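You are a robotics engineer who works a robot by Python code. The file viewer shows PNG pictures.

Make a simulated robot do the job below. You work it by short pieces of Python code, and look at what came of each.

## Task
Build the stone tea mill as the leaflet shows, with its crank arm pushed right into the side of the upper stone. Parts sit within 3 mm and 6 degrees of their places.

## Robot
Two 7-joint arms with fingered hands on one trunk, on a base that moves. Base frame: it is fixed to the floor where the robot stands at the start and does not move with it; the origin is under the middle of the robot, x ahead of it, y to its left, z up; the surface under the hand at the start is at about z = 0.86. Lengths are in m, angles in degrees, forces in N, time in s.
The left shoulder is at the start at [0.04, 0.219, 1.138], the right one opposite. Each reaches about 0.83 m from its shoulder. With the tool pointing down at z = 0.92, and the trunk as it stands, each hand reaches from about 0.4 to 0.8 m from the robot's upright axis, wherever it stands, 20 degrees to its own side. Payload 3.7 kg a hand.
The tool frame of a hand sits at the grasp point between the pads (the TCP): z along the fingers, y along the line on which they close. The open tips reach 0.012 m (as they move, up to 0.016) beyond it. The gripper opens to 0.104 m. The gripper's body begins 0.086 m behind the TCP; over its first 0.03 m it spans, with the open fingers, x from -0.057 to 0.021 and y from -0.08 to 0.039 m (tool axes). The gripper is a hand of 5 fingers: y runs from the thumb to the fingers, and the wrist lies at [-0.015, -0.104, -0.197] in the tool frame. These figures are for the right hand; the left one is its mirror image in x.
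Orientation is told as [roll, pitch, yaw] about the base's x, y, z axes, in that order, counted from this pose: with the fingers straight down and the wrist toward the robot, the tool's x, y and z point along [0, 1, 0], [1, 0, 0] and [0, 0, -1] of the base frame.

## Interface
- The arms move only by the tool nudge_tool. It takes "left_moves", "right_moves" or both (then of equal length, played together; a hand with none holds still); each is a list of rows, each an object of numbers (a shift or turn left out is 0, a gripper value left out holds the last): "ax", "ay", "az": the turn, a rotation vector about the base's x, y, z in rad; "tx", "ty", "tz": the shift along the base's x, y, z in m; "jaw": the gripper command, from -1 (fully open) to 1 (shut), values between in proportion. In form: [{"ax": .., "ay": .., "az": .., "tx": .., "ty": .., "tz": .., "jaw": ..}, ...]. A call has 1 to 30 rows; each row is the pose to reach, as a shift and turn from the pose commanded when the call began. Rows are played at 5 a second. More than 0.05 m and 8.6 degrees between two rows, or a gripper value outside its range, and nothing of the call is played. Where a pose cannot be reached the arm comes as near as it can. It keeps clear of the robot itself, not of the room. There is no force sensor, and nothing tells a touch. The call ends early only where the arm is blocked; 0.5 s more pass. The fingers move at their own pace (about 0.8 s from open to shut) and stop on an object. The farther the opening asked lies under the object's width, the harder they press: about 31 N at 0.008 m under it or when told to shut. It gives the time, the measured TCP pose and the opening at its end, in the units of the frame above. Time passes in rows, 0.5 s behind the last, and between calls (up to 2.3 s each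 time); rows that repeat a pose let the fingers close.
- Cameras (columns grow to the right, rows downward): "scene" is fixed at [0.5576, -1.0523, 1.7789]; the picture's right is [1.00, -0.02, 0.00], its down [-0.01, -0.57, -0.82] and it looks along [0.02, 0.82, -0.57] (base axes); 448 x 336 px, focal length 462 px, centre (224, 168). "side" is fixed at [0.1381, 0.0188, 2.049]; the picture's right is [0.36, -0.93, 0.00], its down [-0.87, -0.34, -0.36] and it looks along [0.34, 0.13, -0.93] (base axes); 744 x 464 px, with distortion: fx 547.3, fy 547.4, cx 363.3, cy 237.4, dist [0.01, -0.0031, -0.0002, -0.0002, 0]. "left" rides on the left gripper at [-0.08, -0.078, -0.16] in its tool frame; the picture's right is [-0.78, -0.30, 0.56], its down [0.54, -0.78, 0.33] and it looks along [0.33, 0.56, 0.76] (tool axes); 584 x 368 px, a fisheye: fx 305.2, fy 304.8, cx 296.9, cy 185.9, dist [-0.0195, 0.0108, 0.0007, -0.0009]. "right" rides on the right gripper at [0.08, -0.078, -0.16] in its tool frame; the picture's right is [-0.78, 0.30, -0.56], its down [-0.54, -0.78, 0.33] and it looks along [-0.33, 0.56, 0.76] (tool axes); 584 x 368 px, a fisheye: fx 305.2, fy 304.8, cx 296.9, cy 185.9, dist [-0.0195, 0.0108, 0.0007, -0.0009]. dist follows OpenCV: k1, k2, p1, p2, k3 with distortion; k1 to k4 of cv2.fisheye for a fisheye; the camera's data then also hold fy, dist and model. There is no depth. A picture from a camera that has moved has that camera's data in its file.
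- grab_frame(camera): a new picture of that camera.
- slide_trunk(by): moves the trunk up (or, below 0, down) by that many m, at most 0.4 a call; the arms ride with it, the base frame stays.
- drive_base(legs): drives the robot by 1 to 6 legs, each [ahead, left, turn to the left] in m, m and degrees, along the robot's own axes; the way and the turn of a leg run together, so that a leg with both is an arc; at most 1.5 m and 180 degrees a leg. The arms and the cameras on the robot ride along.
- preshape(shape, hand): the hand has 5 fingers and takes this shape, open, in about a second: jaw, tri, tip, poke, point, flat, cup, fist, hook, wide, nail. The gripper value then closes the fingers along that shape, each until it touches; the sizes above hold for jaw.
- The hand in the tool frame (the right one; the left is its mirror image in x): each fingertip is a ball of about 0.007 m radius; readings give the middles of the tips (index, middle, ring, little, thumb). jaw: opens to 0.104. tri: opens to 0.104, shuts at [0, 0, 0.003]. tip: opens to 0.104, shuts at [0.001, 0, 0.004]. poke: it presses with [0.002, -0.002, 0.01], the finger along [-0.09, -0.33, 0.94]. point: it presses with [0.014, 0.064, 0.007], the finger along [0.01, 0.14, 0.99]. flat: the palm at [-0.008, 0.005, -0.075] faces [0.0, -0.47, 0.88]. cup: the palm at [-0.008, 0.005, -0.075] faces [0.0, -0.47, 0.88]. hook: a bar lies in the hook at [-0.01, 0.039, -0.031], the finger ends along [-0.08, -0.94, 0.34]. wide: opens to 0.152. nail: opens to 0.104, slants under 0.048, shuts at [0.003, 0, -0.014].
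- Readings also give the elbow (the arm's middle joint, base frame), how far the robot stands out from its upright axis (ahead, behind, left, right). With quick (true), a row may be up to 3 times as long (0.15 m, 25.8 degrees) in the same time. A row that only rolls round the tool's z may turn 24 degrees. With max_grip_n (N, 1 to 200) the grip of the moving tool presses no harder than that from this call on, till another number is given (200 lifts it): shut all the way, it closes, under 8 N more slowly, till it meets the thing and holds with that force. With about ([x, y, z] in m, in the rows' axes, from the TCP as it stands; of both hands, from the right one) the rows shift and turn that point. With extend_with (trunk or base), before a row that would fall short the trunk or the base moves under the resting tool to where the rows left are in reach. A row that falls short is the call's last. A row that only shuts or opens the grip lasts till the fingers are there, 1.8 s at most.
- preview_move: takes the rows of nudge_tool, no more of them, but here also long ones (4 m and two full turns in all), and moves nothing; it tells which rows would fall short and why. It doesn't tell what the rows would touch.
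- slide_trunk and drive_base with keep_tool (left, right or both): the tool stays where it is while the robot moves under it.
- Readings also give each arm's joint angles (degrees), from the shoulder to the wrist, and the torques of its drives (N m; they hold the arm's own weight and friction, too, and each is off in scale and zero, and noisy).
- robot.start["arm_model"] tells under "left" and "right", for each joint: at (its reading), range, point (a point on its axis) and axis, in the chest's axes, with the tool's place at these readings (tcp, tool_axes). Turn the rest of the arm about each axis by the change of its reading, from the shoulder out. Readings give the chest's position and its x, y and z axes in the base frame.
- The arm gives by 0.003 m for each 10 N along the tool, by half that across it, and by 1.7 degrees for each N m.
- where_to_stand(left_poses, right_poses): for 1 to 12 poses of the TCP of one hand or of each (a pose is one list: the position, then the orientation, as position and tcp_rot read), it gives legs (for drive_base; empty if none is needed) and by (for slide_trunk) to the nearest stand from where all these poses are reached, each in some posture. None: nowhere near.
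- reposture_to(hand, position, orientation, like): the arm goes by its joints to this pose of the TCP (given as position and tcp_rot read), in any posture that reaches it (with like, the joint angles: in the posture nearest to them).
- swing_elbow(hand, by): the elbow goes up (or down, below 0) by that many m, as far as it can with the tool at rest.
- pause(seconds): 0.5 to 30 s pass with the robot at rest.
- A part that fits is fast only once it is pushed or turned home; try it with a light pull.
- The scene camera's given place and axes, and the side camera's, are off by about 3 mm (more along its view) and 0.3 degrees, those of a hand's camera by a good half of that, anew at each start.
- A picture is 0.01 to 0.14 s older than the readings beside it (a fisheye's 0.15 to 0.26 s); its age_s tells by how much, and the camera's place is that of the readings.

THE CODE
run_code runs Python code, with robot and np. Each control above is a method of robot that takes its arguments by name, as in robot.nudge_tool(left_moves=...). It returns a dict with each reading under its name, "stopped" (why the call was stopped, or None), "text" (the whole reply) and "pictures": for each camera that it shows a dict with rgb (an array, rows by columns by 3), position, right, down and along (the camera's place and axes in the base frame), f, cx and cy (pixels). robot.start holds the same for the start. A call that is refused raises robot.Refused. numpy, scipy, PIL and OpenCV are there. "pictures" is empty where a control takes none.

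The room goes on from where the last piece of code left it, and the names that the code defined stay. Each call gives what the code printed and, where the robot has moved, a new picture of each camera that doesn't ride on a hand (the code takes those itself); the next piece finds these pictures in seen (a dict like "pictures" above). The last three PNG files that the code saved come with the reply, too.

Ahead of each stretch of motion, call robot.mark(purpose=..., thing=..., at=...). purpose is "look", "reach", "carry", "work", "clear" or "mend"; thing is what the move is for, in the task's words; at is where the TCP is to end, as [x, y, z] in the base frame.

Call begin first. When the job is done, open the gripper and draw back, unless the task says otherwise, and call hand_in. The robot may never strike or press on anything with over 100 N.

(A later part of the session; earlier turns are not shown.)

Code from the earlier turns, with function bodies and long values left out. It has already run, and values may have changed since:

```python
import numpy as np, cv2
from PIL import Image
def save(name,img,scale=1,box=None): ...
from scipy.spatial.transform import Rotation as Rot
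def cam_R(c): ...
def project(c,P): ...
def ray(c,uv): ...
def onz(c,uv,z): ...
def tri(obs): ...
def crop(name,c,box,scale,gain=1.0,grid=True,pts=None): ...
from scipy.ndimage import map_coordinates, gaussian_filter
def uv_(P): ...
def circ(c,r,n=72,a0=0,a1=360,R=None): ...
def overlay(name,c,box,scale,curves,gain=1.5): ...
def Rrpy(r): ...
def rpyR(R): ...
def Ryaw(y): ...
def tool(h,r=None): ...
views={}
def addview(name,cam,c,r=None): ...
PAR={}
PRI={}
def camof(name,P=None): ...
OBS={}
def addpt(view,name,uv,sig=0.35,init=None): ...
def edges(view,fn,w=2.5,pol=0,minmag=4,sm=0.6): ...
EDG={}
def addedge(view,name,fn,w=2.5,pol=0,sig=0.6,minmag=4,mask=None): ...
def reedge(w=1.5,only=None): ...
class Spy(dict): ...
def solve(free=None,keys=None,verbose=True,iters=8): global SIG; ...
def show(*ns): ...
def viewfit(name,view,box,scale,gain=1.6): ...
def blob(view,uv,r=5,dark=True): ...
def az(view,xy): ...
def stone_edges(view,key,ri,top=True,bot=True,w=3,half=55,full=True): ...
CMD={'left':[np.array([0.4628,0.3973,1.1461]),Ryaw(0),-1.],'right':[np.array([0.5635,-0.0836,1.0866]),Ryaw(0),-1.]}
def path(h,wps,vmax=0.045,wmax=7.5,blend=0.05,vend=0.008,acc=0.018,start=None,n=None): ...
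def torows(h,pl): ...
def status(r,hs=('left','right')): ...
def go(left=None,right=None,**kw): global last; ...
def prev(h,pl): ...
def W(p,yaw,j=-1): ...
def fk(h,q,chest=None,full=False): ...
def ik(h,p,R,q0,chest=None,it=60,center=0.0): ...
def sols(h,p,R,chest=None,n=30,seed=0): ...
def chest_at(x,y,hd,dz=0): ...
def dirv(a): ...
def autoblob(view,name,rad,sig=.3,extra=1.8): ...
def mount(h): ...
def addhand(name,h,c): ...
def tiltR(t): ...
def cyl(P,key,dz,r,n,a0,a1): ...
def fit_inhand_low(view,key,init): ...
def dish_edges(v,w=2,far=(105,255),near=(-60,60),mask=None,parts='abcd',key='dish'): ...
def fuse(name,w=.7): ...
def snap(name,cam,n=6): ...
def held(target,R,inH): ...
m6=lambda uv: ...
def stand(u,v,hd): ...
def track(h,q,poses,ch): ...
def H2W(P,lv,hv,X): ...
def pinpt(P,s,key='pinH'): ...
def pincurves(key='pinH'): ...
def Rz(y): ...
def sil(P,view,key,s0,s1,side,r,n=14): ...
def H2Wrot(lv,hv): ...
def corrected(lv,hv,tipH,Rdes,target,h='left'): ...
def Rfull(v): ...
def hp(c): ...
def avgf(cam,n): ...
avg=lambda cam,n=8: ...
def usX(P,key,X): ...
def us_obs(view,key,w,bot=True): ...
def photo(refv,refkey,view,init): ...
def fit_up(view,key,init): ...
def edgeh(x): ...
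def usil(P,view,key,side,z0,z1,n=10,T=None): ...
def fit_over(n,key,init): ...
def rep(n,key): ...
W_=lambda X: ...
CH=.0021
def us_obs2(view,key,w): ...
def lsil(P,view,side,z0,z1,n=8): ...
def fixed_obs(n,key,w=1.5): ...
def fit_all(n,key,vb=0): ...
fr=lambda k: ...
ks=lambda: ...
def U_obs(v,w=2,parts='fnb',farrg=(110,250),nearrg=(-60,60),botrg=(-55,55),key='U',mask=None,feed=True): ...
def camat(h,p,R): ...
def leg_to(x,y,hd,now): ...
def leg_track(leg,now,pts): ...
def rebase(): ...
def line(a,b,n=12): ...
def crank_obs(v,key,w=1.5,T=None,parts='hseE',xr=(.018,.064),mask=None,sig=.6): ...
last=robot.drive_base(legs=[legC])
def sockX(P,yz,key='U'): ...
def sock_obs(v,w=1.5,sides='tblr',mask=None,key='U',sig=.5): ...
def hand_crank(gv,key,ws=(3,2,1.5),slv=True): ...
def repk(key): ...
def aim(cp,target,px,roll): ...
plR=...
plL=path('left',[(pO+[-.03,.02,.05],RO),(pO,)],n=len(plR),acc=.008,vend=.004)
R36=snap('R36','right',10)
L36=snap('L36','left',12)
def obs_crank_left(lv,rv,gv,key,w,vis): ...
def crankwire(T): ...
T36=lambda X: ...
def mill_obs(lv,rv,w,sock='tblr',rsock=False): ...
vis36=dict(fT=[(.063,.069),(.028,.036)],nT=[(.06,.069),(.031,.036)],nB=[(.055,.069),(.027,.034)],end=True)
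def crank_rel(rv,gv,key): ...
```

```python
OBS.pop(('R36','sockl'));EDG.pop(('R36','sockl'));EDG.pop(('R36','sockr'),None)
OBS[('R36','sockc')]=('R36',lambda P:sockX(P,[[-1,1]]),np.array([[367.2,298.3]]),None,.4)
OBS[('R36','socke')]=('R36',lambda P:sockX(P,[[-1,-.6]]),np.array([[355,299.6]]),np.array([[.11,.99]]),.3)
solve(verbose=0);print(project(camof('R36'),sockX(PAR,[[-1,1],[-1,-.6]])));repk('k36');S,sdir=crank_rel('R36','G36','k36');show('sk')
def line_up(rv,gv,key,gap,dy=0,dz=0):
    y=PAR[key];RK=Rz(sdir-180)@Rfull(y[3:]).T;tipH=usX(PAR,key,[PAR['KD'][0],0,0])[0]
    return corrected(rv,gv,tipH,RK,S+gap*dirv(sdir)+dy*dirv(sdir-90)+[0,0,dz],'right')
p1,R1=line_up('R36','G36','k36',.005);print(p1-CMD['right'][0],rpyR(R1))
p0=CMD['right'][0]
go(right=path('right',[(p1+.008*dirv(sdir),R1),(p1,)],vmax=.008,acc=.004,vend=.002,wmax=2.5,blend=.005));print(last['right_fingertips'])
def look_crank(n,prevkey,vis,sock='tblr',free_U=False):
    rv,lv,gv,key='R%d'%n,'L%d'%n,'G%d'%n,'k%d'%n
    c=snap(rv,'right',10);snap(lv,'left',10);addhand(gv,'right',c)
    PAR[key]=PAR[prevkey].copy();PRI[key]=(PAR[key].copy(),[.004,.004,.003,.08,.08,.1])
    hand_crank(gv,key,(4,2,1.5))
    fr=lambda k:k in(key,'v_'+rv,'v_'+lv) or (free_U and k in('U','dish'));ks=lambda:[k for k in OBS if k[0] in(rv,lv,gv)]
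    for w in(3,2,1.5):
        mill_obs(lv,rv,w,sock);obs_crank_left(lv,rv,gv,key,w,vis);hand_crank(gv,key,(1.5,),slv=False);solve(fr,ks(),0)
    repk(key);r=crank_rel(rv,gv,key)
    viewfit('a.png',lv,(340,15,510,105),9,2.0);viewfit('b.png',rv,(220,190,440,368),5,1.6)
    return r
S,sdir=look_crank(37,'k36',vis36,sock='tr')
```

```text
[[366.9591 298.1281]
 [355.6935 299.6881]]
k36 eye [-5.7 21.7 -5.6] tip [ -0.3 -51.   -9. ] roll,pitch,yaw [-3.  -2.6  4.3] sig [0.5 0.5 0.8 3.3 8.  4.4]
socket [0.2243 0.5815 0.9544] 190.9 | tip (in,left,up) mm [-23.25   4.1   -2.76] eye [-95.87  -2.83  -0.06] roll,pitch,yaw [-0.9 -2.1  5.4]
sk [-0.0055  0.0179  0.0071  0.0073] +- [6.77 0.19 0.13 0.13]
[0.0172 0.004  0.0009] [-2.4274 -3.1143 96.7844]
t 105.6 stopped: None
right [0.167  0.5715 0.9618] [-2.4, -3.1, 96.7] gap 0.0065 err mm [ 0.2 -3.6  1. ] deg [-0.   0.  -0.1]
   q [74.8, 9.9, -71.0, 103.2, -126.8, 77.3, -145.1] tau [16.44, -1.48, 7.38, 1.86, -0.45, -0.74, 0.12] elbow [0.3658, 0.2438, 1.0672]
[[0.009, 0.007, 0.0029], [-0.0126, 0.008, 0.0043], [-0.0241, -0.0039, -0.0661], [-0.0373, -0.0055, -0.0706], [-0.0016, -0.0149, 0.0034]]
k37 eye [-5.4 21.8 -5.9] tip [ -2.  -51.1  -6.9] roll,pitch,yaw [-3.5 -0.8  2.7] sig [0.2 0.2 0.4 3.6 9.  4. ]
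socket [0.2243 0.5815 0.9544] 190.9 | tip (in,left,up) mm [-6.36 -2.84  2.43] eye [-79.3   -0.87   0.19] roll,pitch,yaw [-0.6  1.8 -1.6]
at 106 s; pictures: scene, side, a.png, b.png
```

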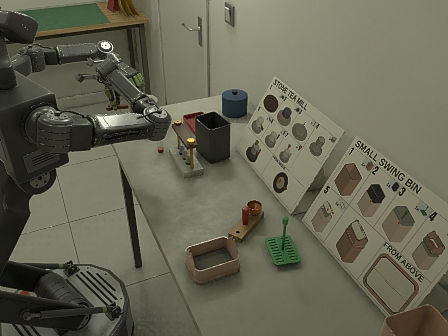

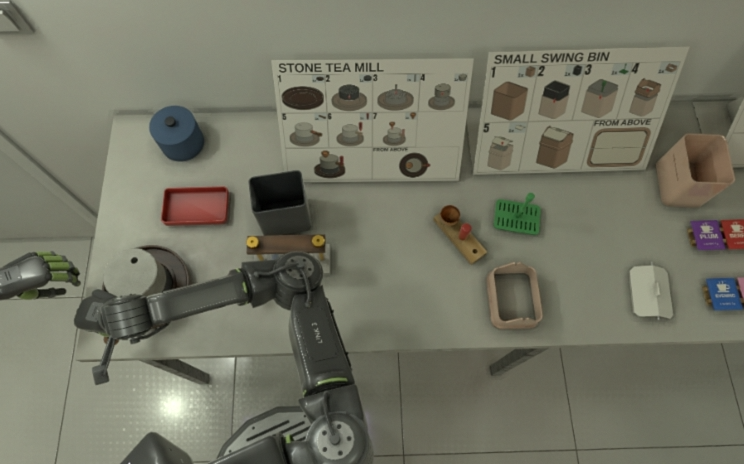

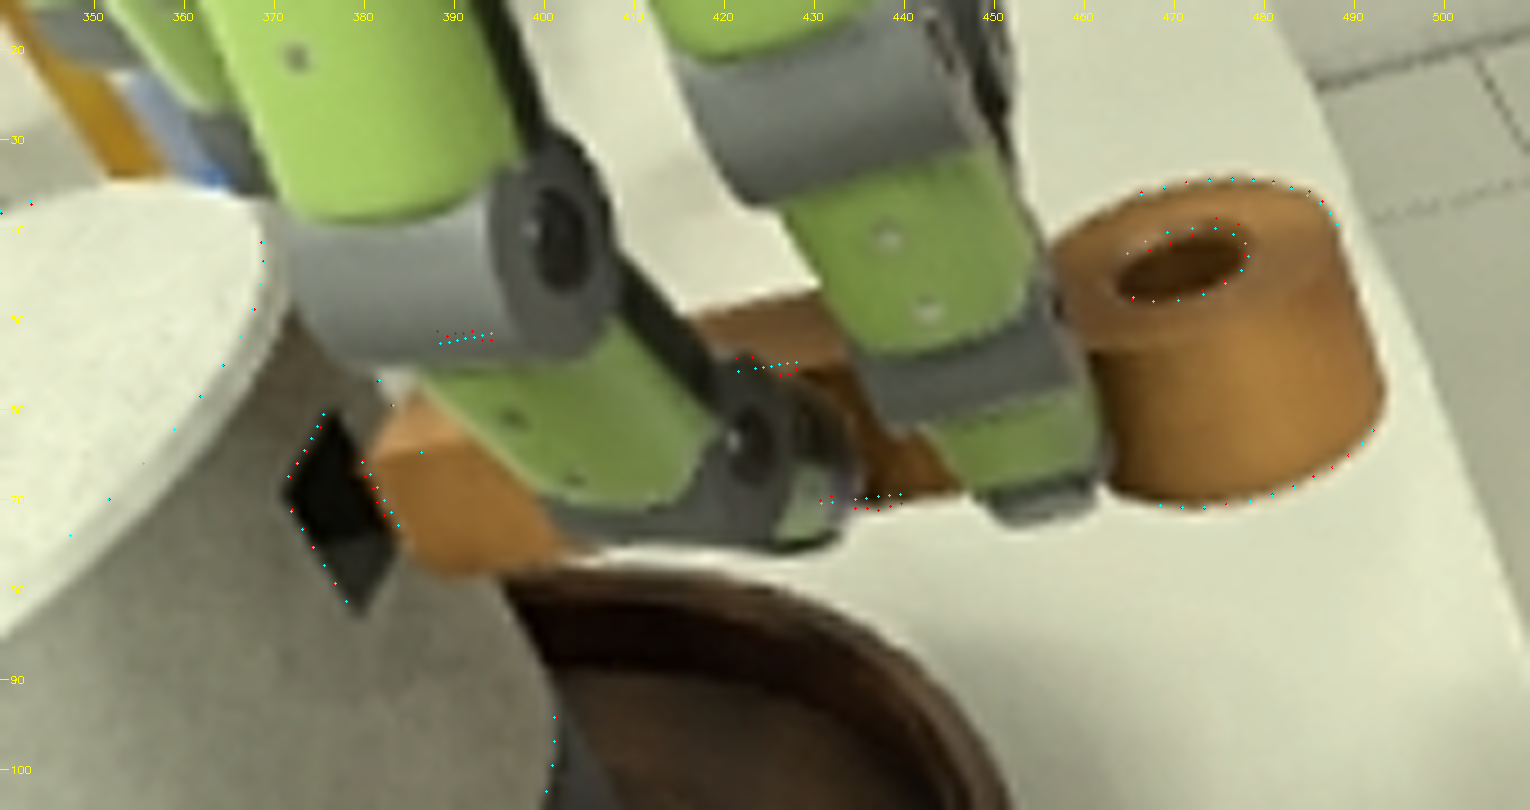

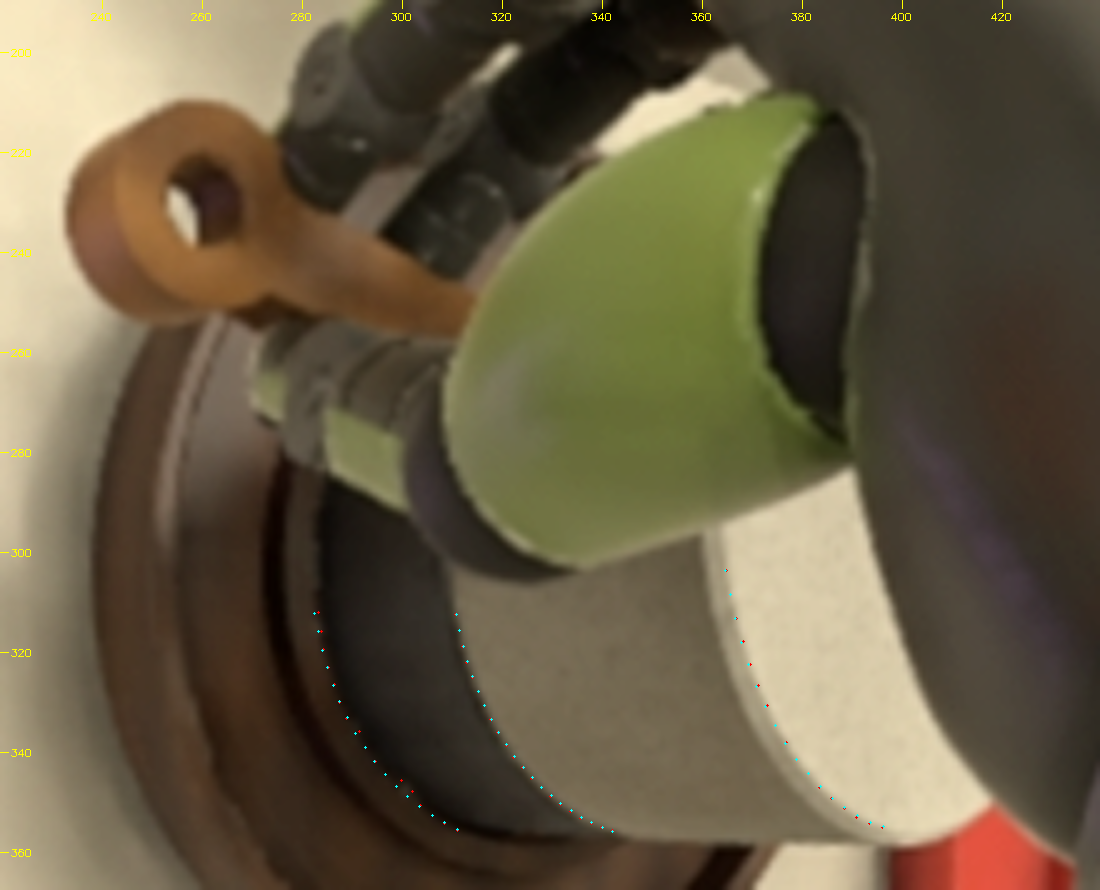

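```python
print(last['text'])
def brown(view,uv):
    img=views[view]['c']['rgb'].astype(float);s=[map_coordinates(img[...,k],[uv[:,1],uv[:,0]],order=1) for k in range(3)]
    return (s[0]>1.22*s[1])&(s[0]>1.75*s[2])&(s[0]>25)
def greenish(view,uv):
    img=views[view]['c']['rgb'].astype(float);s=[map_coordinates(img[...,k],[uv[:,1],uv[:,0]],order=1) for k in range(3)]
    return (s[1]>1.45*s[2])&(s[1]>s[0])
def obs_crank_left(lv,rv,gv,key,w,vis):
    T=lambda P,X:H2W(P,rv,gv,usX(P,key,X));D_=lambda P:P['KD']
    for k in [k for k in OBS if k[0]==lv and k[1].startswith(key)]: OBS.pop(k)
    xmax=vis.get('xmax',.0705)
    for nm,(y,z),ins in(('fT',(-1,1),[(0,1)]),('nT',(1,1),[(0,1),(1,0)]),('nB',(1,-1),[(1,0)])):
        f=lambda P,y=y,z=z:T(P,line([.014,y*D_(P)[1],z*D_(P)[2]],[xmax,y*D_(P)[1],z*D_(P)[2]],40))
        uv0=project(camof(lv),f(PAR));ok=np.ones(40,bool)
        for yy,zz in ins:
            g=project(camof(lv),T(PAR,line([.014,yy*D_(PAR)[1],zz*D_(PAR)[2]],[xmax,yy*D_(PAR)[1],zz*D_(PAR)[2]],40)))
            for fr_ in(.55,1.): ok&=brown(lv,uv0+(g-uv0)*fr_)
        ok=ok&np.r_[ok[1:],True]&np.r_[True,ok[:-1]]
        if nm=='fT':
            out=uv0+(uv0-g)*.8;ok&=views[lv]['c']['rgb'].mean(2)[np.round(out[:,1]).astype(int),np.round(out[:,0]).astype(int)]>75
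        addedge(lv,key+nm,f,w,minmag=2,sig=.55,mask=lambda uv,ok=ok:ok)
    if vis.get('endN'): addedge(lv,key+'endN',lambda P:T(P,line([P['KD'][0],P['kc'][0],-.0035],[P['KD'][0],P['kc'][0],.0035],6)),w,minmag=2,sig=.7)
    if vis.get('endT'): addedge(lv,key+'endT',lambda P:T(P,line([P['KD'][0],-.003,P['kc'][0]],[P['KD'][0],.003,P['kc'][0]],6)),w,minmag=2,sig=.7)
    addedge(lv,key+'eT',lambda P:T(P,circ([0,0,P['KD'][2]],P['KD'][3],12,*vis.get('eT',(195,290)))),w,sig=.6)
    addedge(lv,key+'eB',lambda P:T(P,circ([0,0,-P['KD'][2]],P['KD'][3],12,*vis.get('eB',(70,160)))),w,sig=.6)
    addedge(lv,key+'hole',lambda P:T(P,circ([0,0,P['KD'][2]],P['KD'][4],10,40,200)),w,pol=1,sig=.7)
def refit(n,vis,sock='tblr',free_U=False,box=(340,15,510,105)):
    rv,lv,gv,key='R%d'%n,'L%d'%n,'G%d'%n,'k%d'%n
    fr=lambda k:k in(key,'v_'+rv,'v_'+lv) or (free_U and k in('U','dish'));ks=lambda:[k for k in OBS if k[0] in(rv,lv,gv)]
    for k in [k for k in OBS if k[0]==lv]: OBS.pop(k)
    for w in(3,2,1.5):
        mill_obs(lv,rv,w,sock)
        for nm in('U_sil1','U_sil-1'):
            if (lv,nm) in OBS and OBS[(lv,nm)][2][:,0].mean()>340: OBS.pop((lv,nm))
        obs_crank_left(lv,rv,gv,key,w,vis);hand_crank(gv,key,(1.5,),slv=False);solve(fr,ks(),0)
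    repk(key);r=crank_rel(rv,gv,key);print('v',PAR['v_'+rv],PAR['v_'+lv])
    viewfit('a.png',lv,box,9,2.0);return r
PAR['k37']=PAR['k36'].copy();hand_crank('G37','k37',(3,2,1.5));repk('k37')
S,sdir=refit(37,dict(endN=True),sock='tr')
```

```text
time: 105.6
left_position: [0.2106, 0.7211, 0.9339]
left_tcp_rot: [-2.6, -19.4, -36.7]
left_finger_gap: 0.0223
left_shape: wide
left_fingertips: [[-0.0056, 0.0184, 0.004], [0.011, 0.0194, 0.0038], [0.0274, 0.0198, -0.0005], [0.0434, 0.021, -0.0117], [-0.0001, -0.0193, 0.0033]]
left_joint angles: [83.0, 42.2, -87.3, 58.0, 142.3, -69.4, -78.6]
left_joint torques: [16.05, 1.13, 5.23, 0.81, 1.15, 0.21, 0.1]
left_elbow: [-0.1528, 0.6787, 1.1086]
right_position: [0.167, 0.5715, 0.9618]
right_tcp_rot: [-2.4, -3.1, 96.7]
right_finger_gap: 0.0065
right_shape: tri
right_fingertips: [[0.009, 0.007, 0.0029], [-0.0126, 0.008, 0.0043], [-0.0241, -0.0039, -0.0661], [-0.0373, -0.0055, -0.0706], [-0.0016, -0.0149, 0.0034]]
right_joint angles: [74.8, 9.9, -71.0, 103.2, -126.8, 77.3, -145.1]
right_joint torques: [16.44, -1.48, 7.38, 1.86, -0.45, -0.74, 0.12]
right_elbow: [0.3658, 0.2438, 1.0672]
right joints allow a turn about the tool's z of: [120.0, -20.0]
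trunk travel left (down, up): [-0.376, 0.096]
robot x, y, heading: [-0.0596, 0.1799, 44.7]
stands out: [0.641, 0.357, 0.482, 0.314]
chest position: [-0.0596, 0.1821, 1.14]
chest axes: [[0.7086, 0.7056, -0.0029], [-0.7056, 0.7086, -0.0014], [0.0011, 0.003, 1.0]]
k37 eye [-5.7 22.1 -5.1] tip [ -2.7 -50.8  -6.3] roll,pitch,yaw [-3.1 -0.9  2.3] sig [ 0.4  0.3  0.9 15.  13.2 10.3]
k37 eye [-5.4 21.9 -6. ] tip [ -0.8 -50.9  -9.5] roll,pitch,yaw [-3.2 -2.7  3.6] sig [0.2 0.2 0.4 3.7 9.7 3.9]
socket [0.2243 0.5815 0.9544] 190.9 | tip (in,left,up) mm [-6.46 -1.48 -0.01] eye [-79.46  -0.85   0.16] roll,pitch,yaw [-0.2 -0.1 -0.5]
v [ 0.0015  0.0001 -0.0003  0.0008 -0.0007  0.0008] [ 0.0002 -0.0001  0.      0.     -0.0002 -0.0003]
at 106 s; pictures: a.png
```

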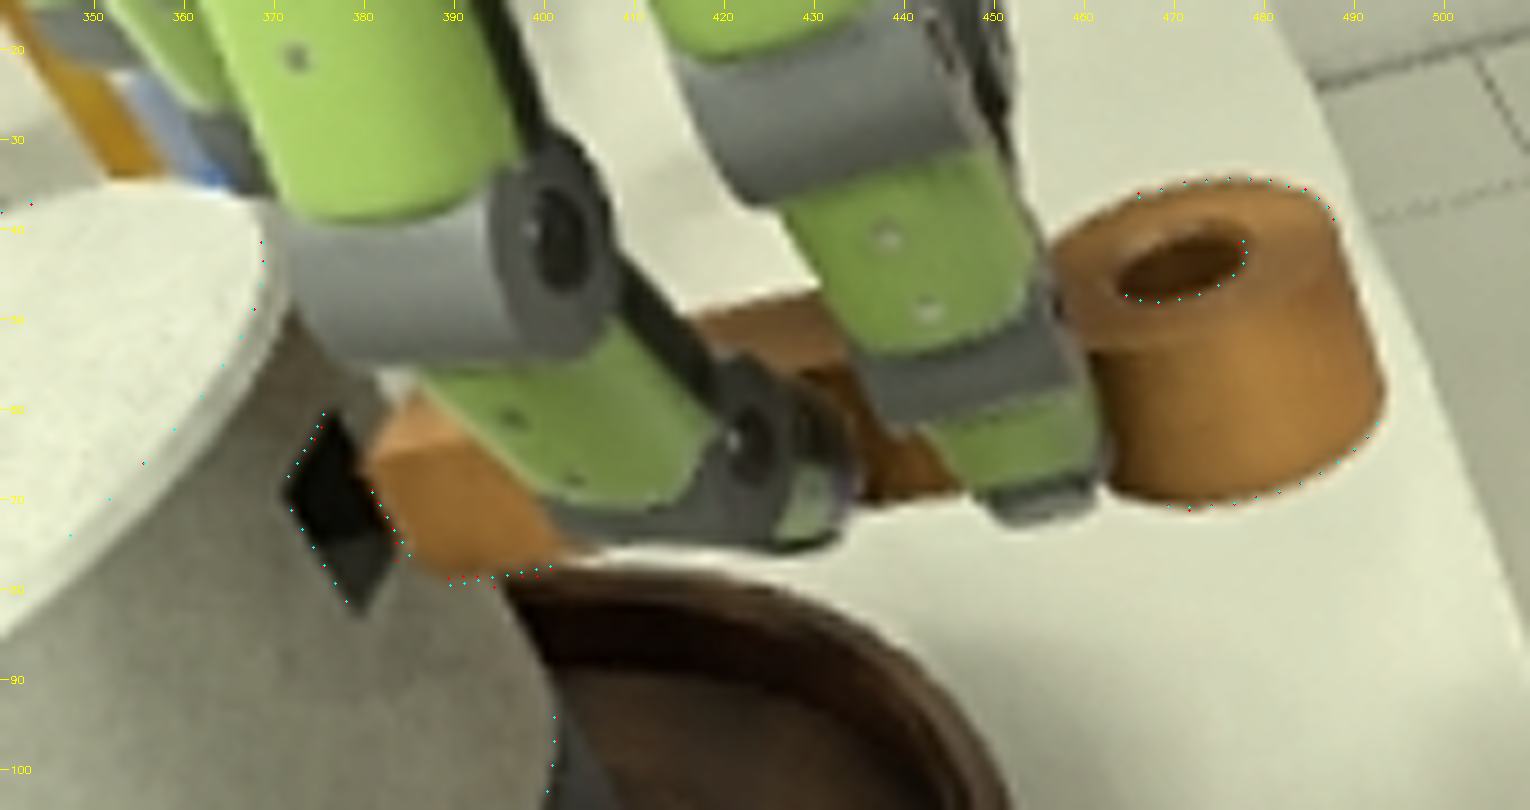

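```python
import inspect
p1,Rc=line_up('R37','G37','k37',0.003,dy=0.0002,dz=-0.0002)
p2,_=line_up('R37','G37','k37',-0.004,dy=0.0002,dz=-0.0002)
print((p1-CMD['right'][0])*1000,(p2-CMD['right'][0])*1000,np.degrees(Rot.from_matrix(Rc@CMD['right'][1].T).as_rotvec()))
robot.mark(purpose='carry',thing='crank arm into the side of the upper stone',at=list(map(float,p2)))
pm=(p1+p2)/2
r=go(right=[(p1,Rc,1.0),(pm,Rc,1.0),(p2,Rc,1.0)])
look_crank(38,'k37',{},sock='tb')
```

```text
[ 2.7167  1.7498 -0.2926] [ 9.5914  3.0682 -0.2926] [ 0.2585 -0.0807  0.4993]
t 106.7 stopped: None
right [0.1764 0.5757 0.9606] [-2.5, -3.5, 97.2] gap 0.0066 err mm [ 0.  -2.5  0.1] deg [ 0.1  0.1 -0.1]
   q [74.7, 10.9, -70.7, 102.3, -126.2, 75.8, -147.2] tau [15.79, -1.49, 7.29, 1.82, -0.44, -0.69, 0.18] elbow [0.3676, 0.235, 1.0606]
k38 eye [-5.4 22.1 -5.8] tip [ -1.3 -50.7  -8.9] roll,pitch,yaw [-3.2 -2.5  3.2] sig [ 0.2  0.2  0.4  4.2 10.   4.5]
socket [0.2243 0.5815 0.9544] 190.9 | tip (in,left,up) mm [ 3.82 -0.03 -0.27] eye [-69.18   0.52  -0.54] roll,pitch,yaw [ 0.1  0.2 -0.4]
at 107 s; pictures: scene, side, a.png, b.png
```

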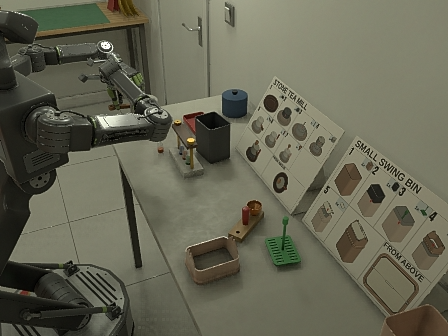

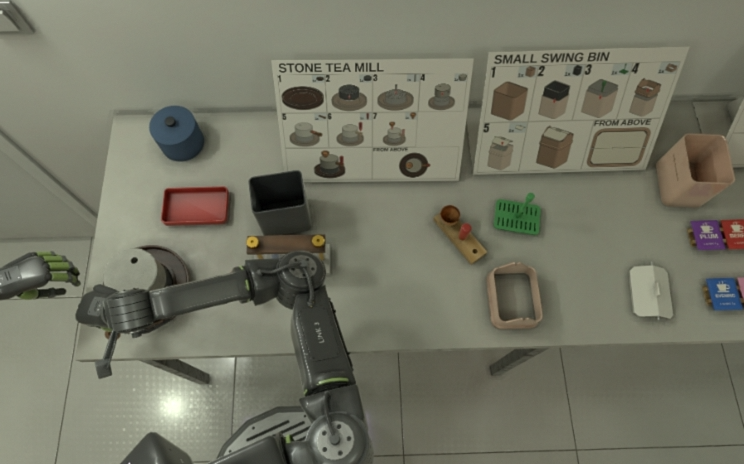

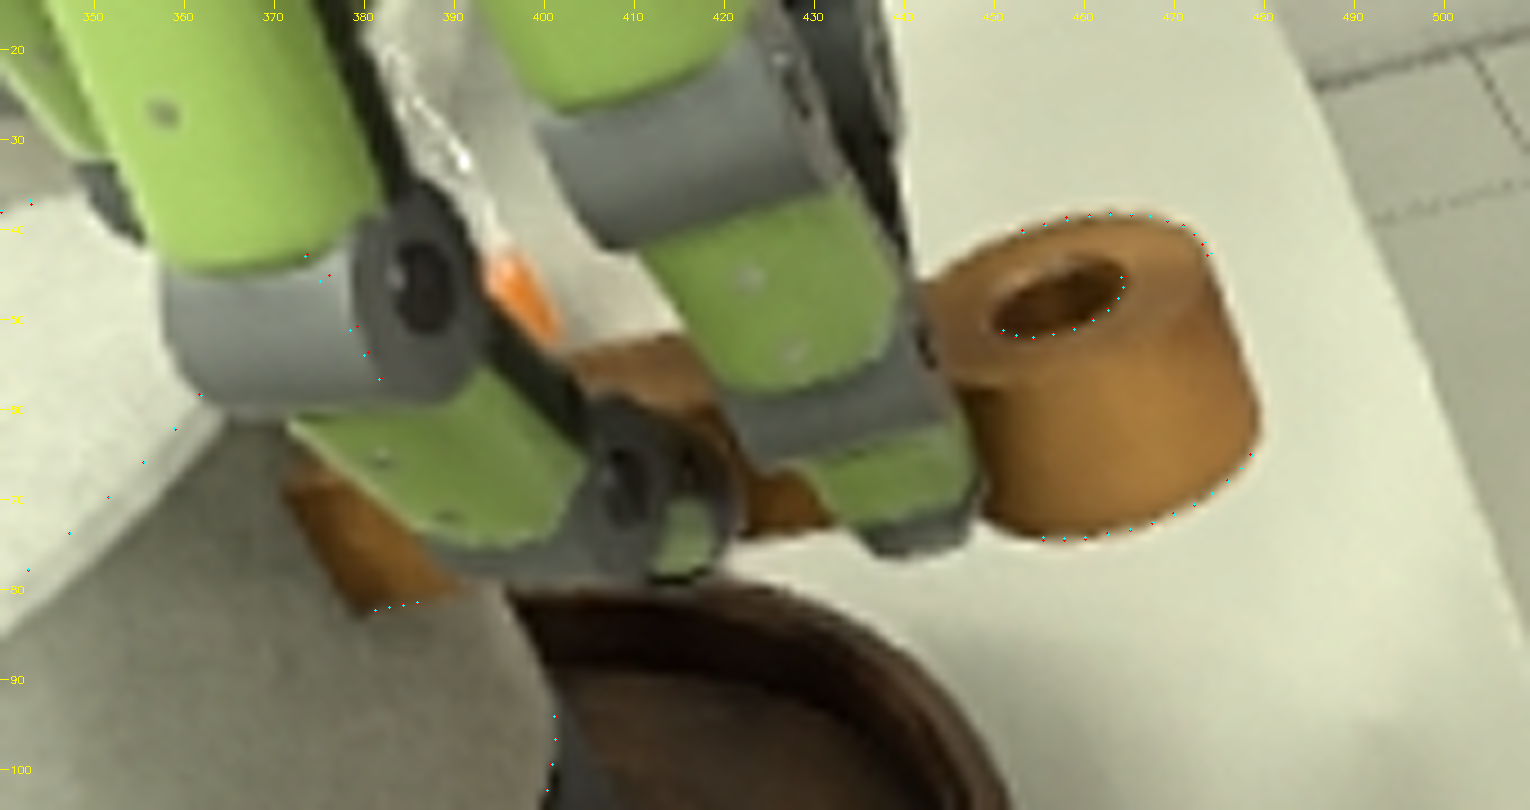

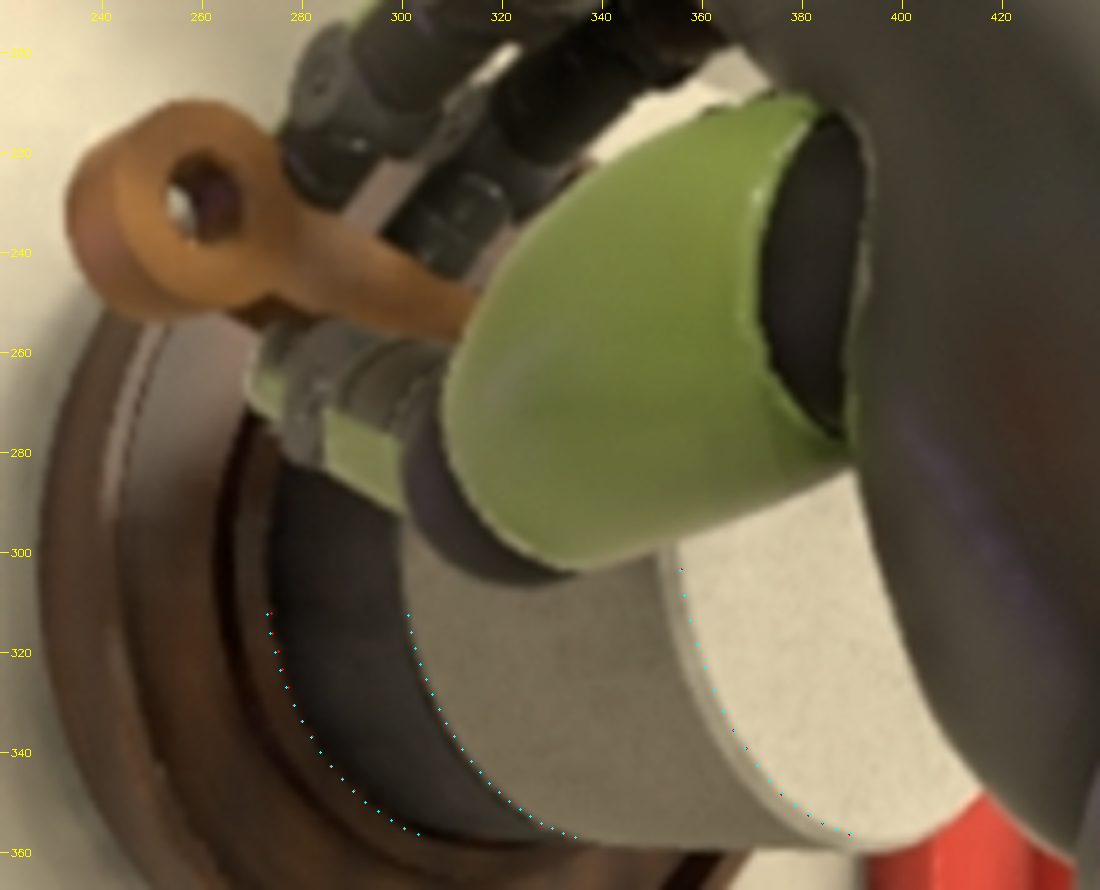

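```python
d=dirv(sdir-180);p0,Rc,_=CMD['right']
robot.mark(purpose='work',thing='push the crank arm into the upper stone',at=list(map(float,p0+d*0.016)))
r=go(right=[(p0+d*s,Rc,1.0) for s in (0.004,0.009,0.013,0.016)])
look_crank(39,'k38',{},sock='',free_U=True)
print(PAR['U'],PAR['dish'])
```

```text
t 107.8 stopped: None
right [0.1934 0.5789 0.9597] [-2.5, -3.3, 97.2] gap 0.0053 err mm [ 1.3 -2.3 -0.8] deg [-0.1  0.  -0.1]
   q [74.9, 12.1, -70.3, 100.6, -124.8, 74.4, -149.9] tau [15.95, -0.01, 7.32, 1.66, -0.5, -0.47, 0.17] elbow [0.3713, 0.23, 1.0644]
k39 eye [-5.4 22.6 -5.5] tip [ -3.2 -50.4  -6.4] roll,pitch,yaw [-3.  -0.7  1.7] sig [ 0.2  0.2  0.4 13.9 10.   9.7]
socket [0.2249 0.5816 0.9542] 190.2 | tip (in,left,up) mm [18.27 -1.92  1.59] eye [-54.68  -0.42  -0.77] roll,pitch,yaw [ 0.3  1.9 -1.2]
[ 0.279   0.5914  0.972  -0.0004  0.0006  0.1827] [0.2784 0.591 ]
at 108 s; pictures: scene, side, a.png, b.png
```

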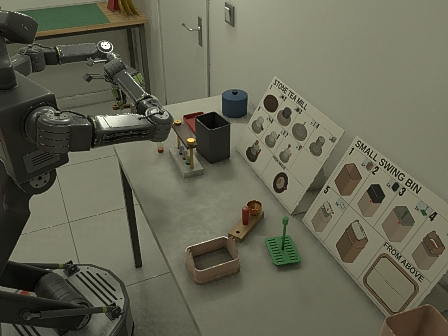

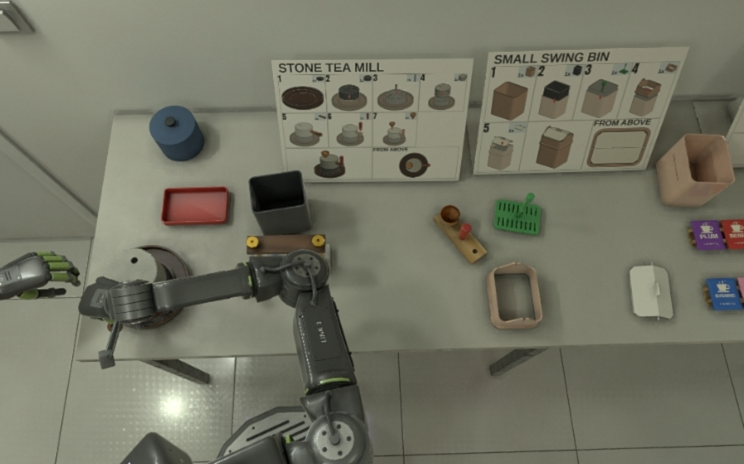

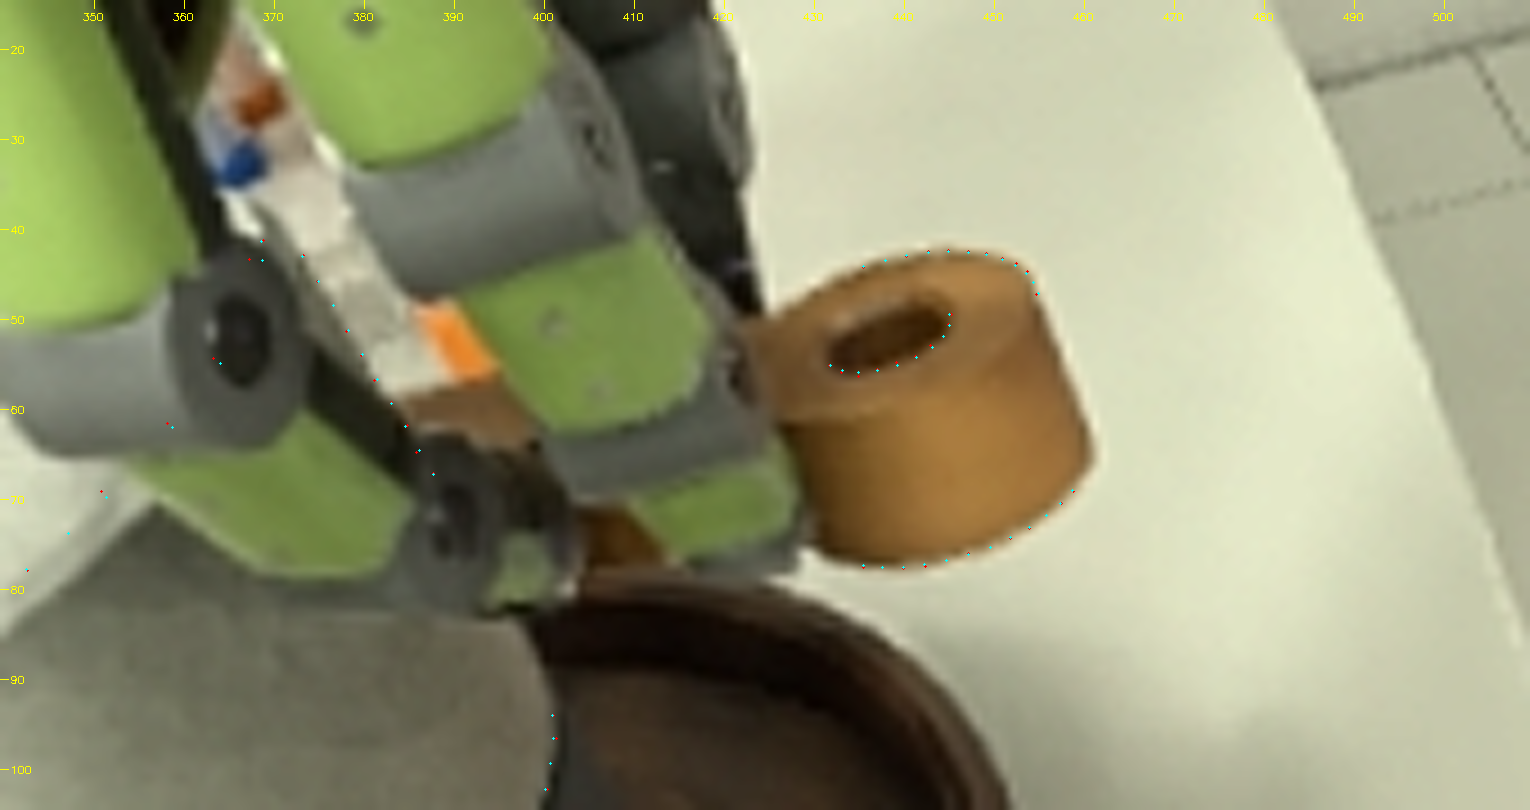

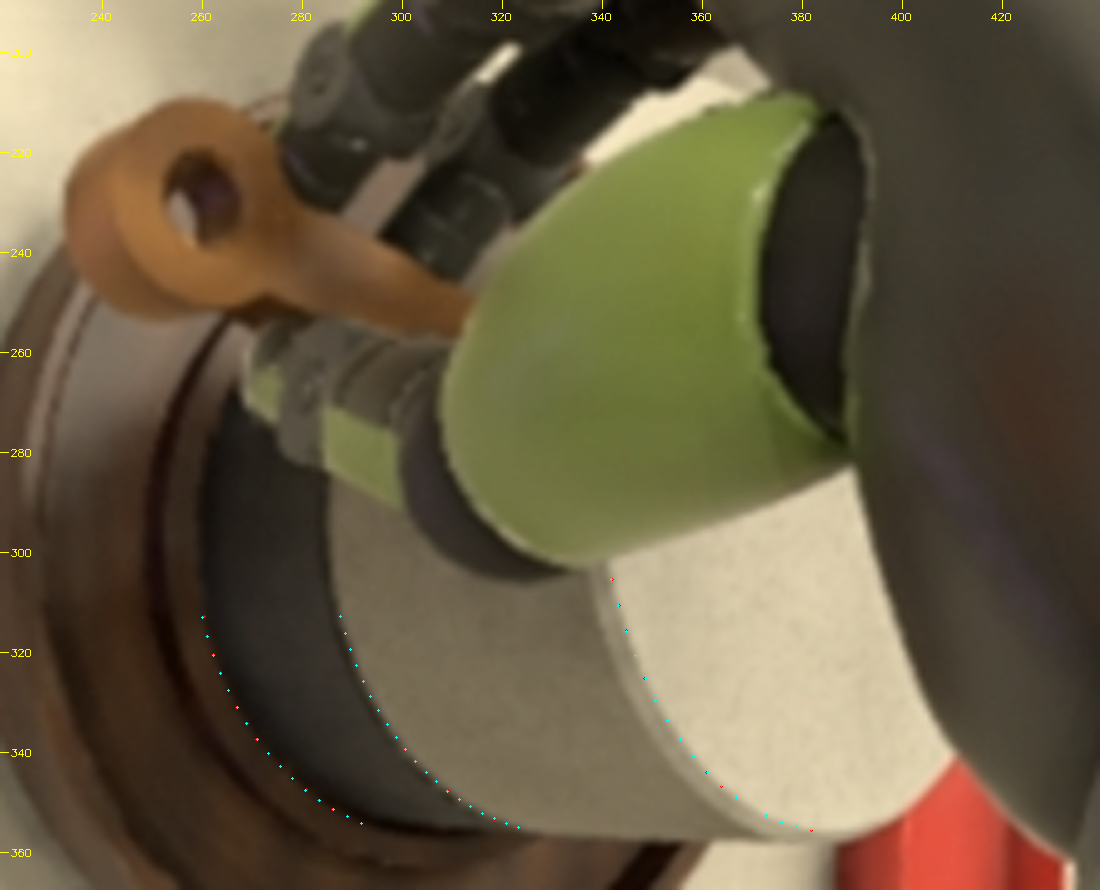

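```python
PAR['U'][:]=[0.2781,0.5919,0.972,PAR['U'][3],PAR['U'][4],np.radians(11.3)];PAR['dish'][:]=[0.278,0.592]
p0,Rc,_=CMD['right'];pr0=tool('right')[0]
robot.mark(purpose='work',thing='press the crank arm home in the upper stone',at=list(map(float,p0+d*0.012)))
r=go(right=[(p0+d*s,Rc,1.0) for s in (0.004,0.007,0.010,0.012)])
print('moved',(tool('right')[0]-pr0)@d*1000)
look_crank(40,'k39',{},sock='')
def diffimg(a,b,box,scale,name):
    A=crop(None,views[a]['c'],box,scale,1.8);B=crop(None,views[b]['c'],box,scale,1.8)
    o=A.copy();o[...,0]=B.mean(2);o[...,1]=A.mean(2);o[...,2]=A.mean(2);Image.fromarray(o).save(name)
diffimg('L37','L40',(230,0,510,200),4,'c.png')
```

```text
t 108.9 stopped: None
right [0.2044 0.5824 0.9608] [-2.5, -3.3, 97.2] gap 0.0053 err mm [ 0.5 -1.1  0.3] deg [-0.1  0.  -0.1]
   q [75.0, 13.0, -69.9, 99.3, -123.8, 73.5, -151.8] tau [16.47, 0.35, 7.78, 1.66, -0.57, -0.46, 0.17] elbow [0.3751, 0.2318, 1.0653]
moved 11.462345417664533
k40 eye [-5.6 23.3 -4.9] tip [ -1.1 -49.4 -10.5] roll,pitch,yaw [-2.9 -4.4  3.6] sig [ 0.2  0.2  0.4 15.7 10.2 10. ]
socket [0.2241 0.5814 0.9542] 191.0 | tip (in,left,up) mm [29.94  1.07 -2.95] eye [-43.02   1.12  -0.73] roll,pitch,yaw [ 0.3 -1.7 -0. ]
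at 109 s; pictures: scene, side, a.png, b.png, c.png
```

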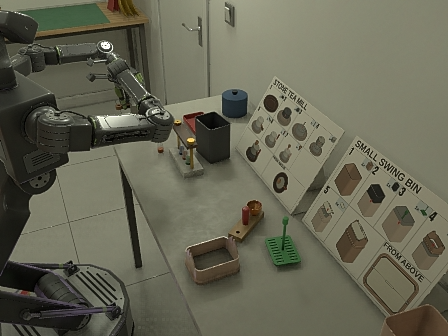

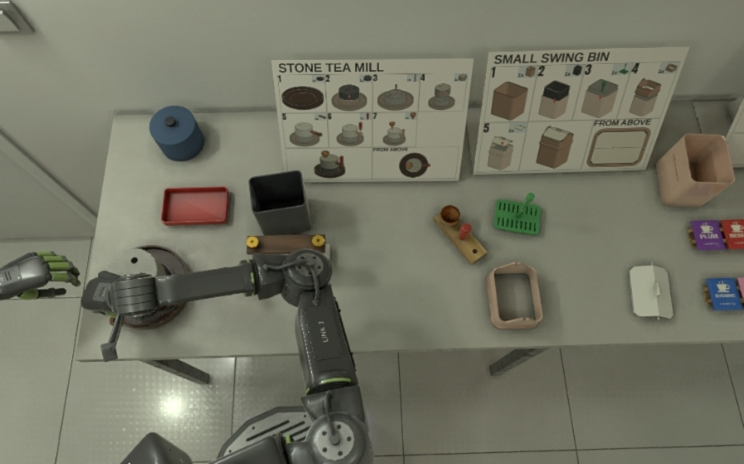

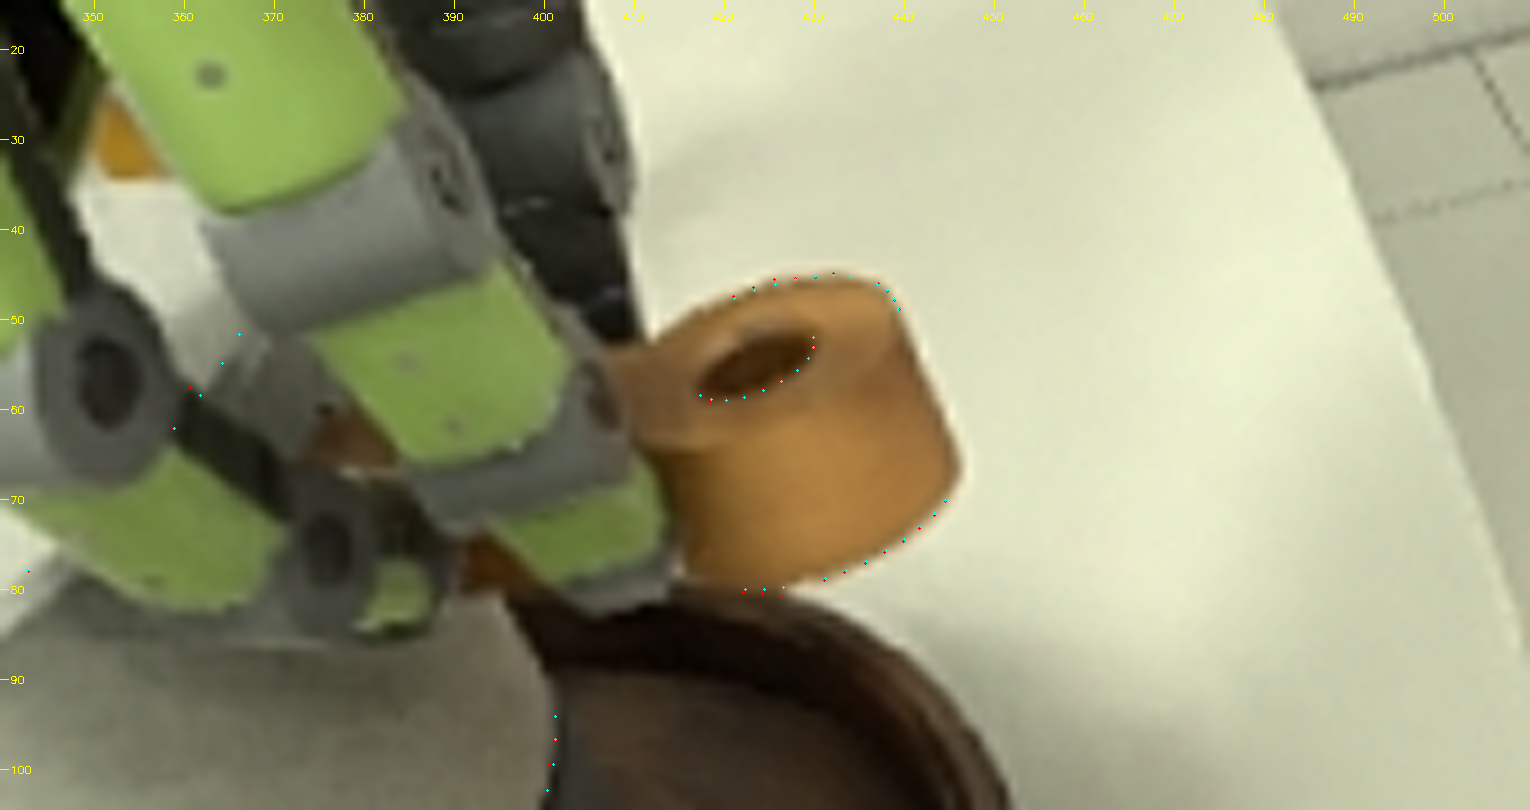

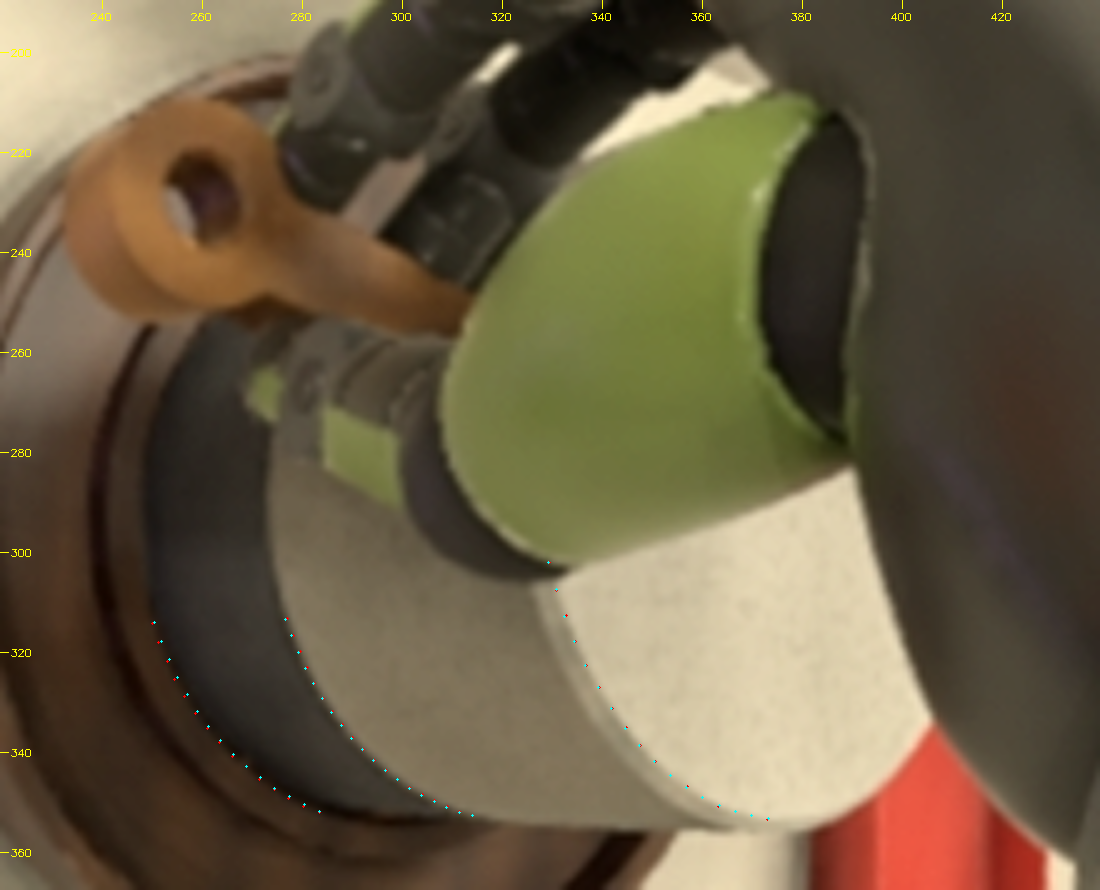

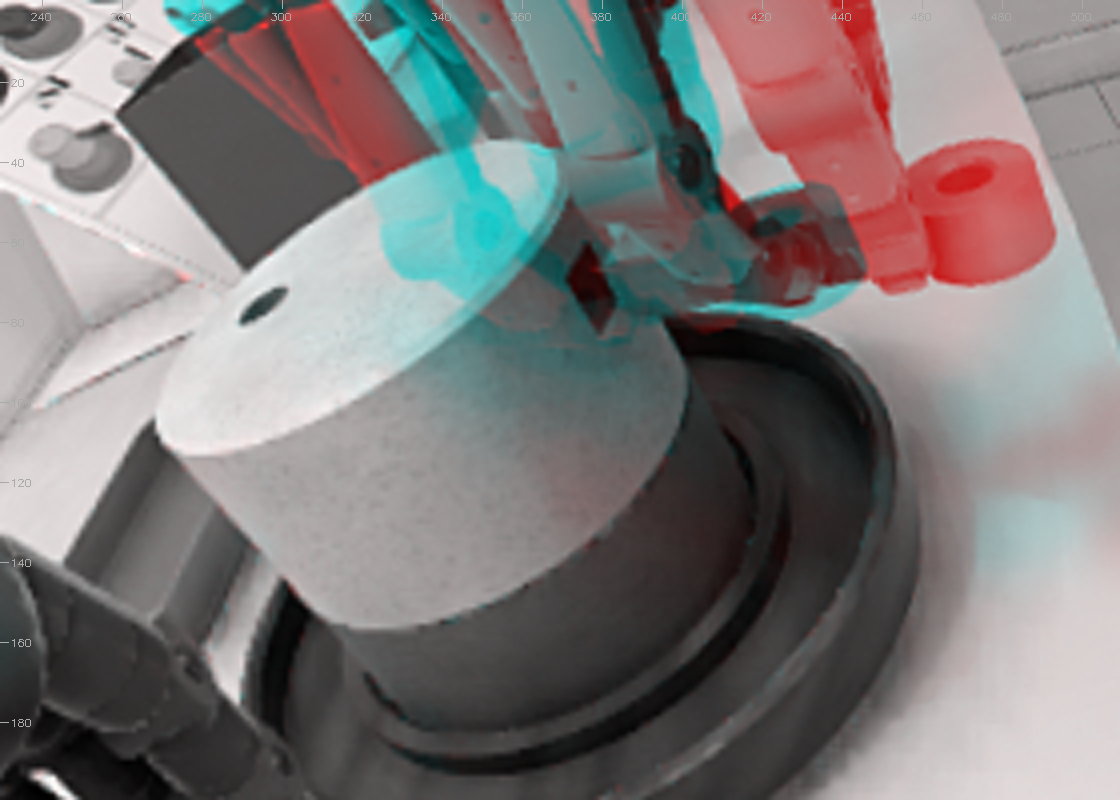

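```python
def shift_of(a,b,box,mask=None):
    x0,y0,x1,y1=box
    A=cv2.cvtColor(np.clip(views[a]['c']['rgb'],0,255).astype(np.uint8),cv2.COLOR_RGB2GRAY).astype(np.float32)
    B=cv2.cvtColor(np.clip(views[b]['c']['rgb'],0,255).astype(np.uint8),cv2.COLOR_RGB2GRAY).astype(np.float32)
    k=8;T=cv2.resize(A[y0:y1,x0:x1],None,fx=k,fy=k,interpolation=cv2.INTER_CUBIC);m=10
    I=cv2.resize(B[y0-m:y1+m,x0-m:x1+m],None,fx=k,fy=k,interpolation=cv2.INTER_CUBIC)
    res=cv2.matchTemplate(I,T,cv2.TM_CCOEFF_NORMED);j,i=np.unravel_index(res.argmax(),res.shape)
    return np.round([i/k-m,j/k-m,res.max()],2)
p0,Rc,_=CMD['right'];pr0=tool('right')[0]
r=go(right=[(p0+d*s,Rc,1.0) for s in (0.002,0.0035)])
print('moved',(tool('right')[0]-pr0)@d*1000)
snap('L41','left',10);snap('R41','right',10)
print('eye px',shift_of('L40','L41',(415,42,450,74)),'feed hole',shift_of('L40','L41',(280,66,312,88)),'dish',shift_of('L40','L41',(420,130,465,185)),'in hand',shift_of('R40','R41',(245,215,275,245)))
diffimg('L40','L41',(270,10,480,190),6,'c.png')
```

```text
t 109.4 stopped: None
right [0.2061 0.5815 0.9623] [-2.4, -3.4, 97.5] gap 0.0053 err mm [-1.2 -2.6  1.8] deg [0.  0.1 0.2]
   q [75.0, 13.1, -69.9, 99.1, -123.5, 73.3, -152.2] tau [16.65, 2.21, 8.21, 0.53, -1.15, -0.27, -0.01] elbow [0.3769, 0.2275, 1.0666]
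moved 1.5000594418098243
eye px [-2.25  0.75  0.99] feed hole [-0.12  0.    1.  ] dish [-0.12  0.    1.  ] in hand [-0.12  0.    1.  ]
at 109 s; pictures: scene, side, c.png
```

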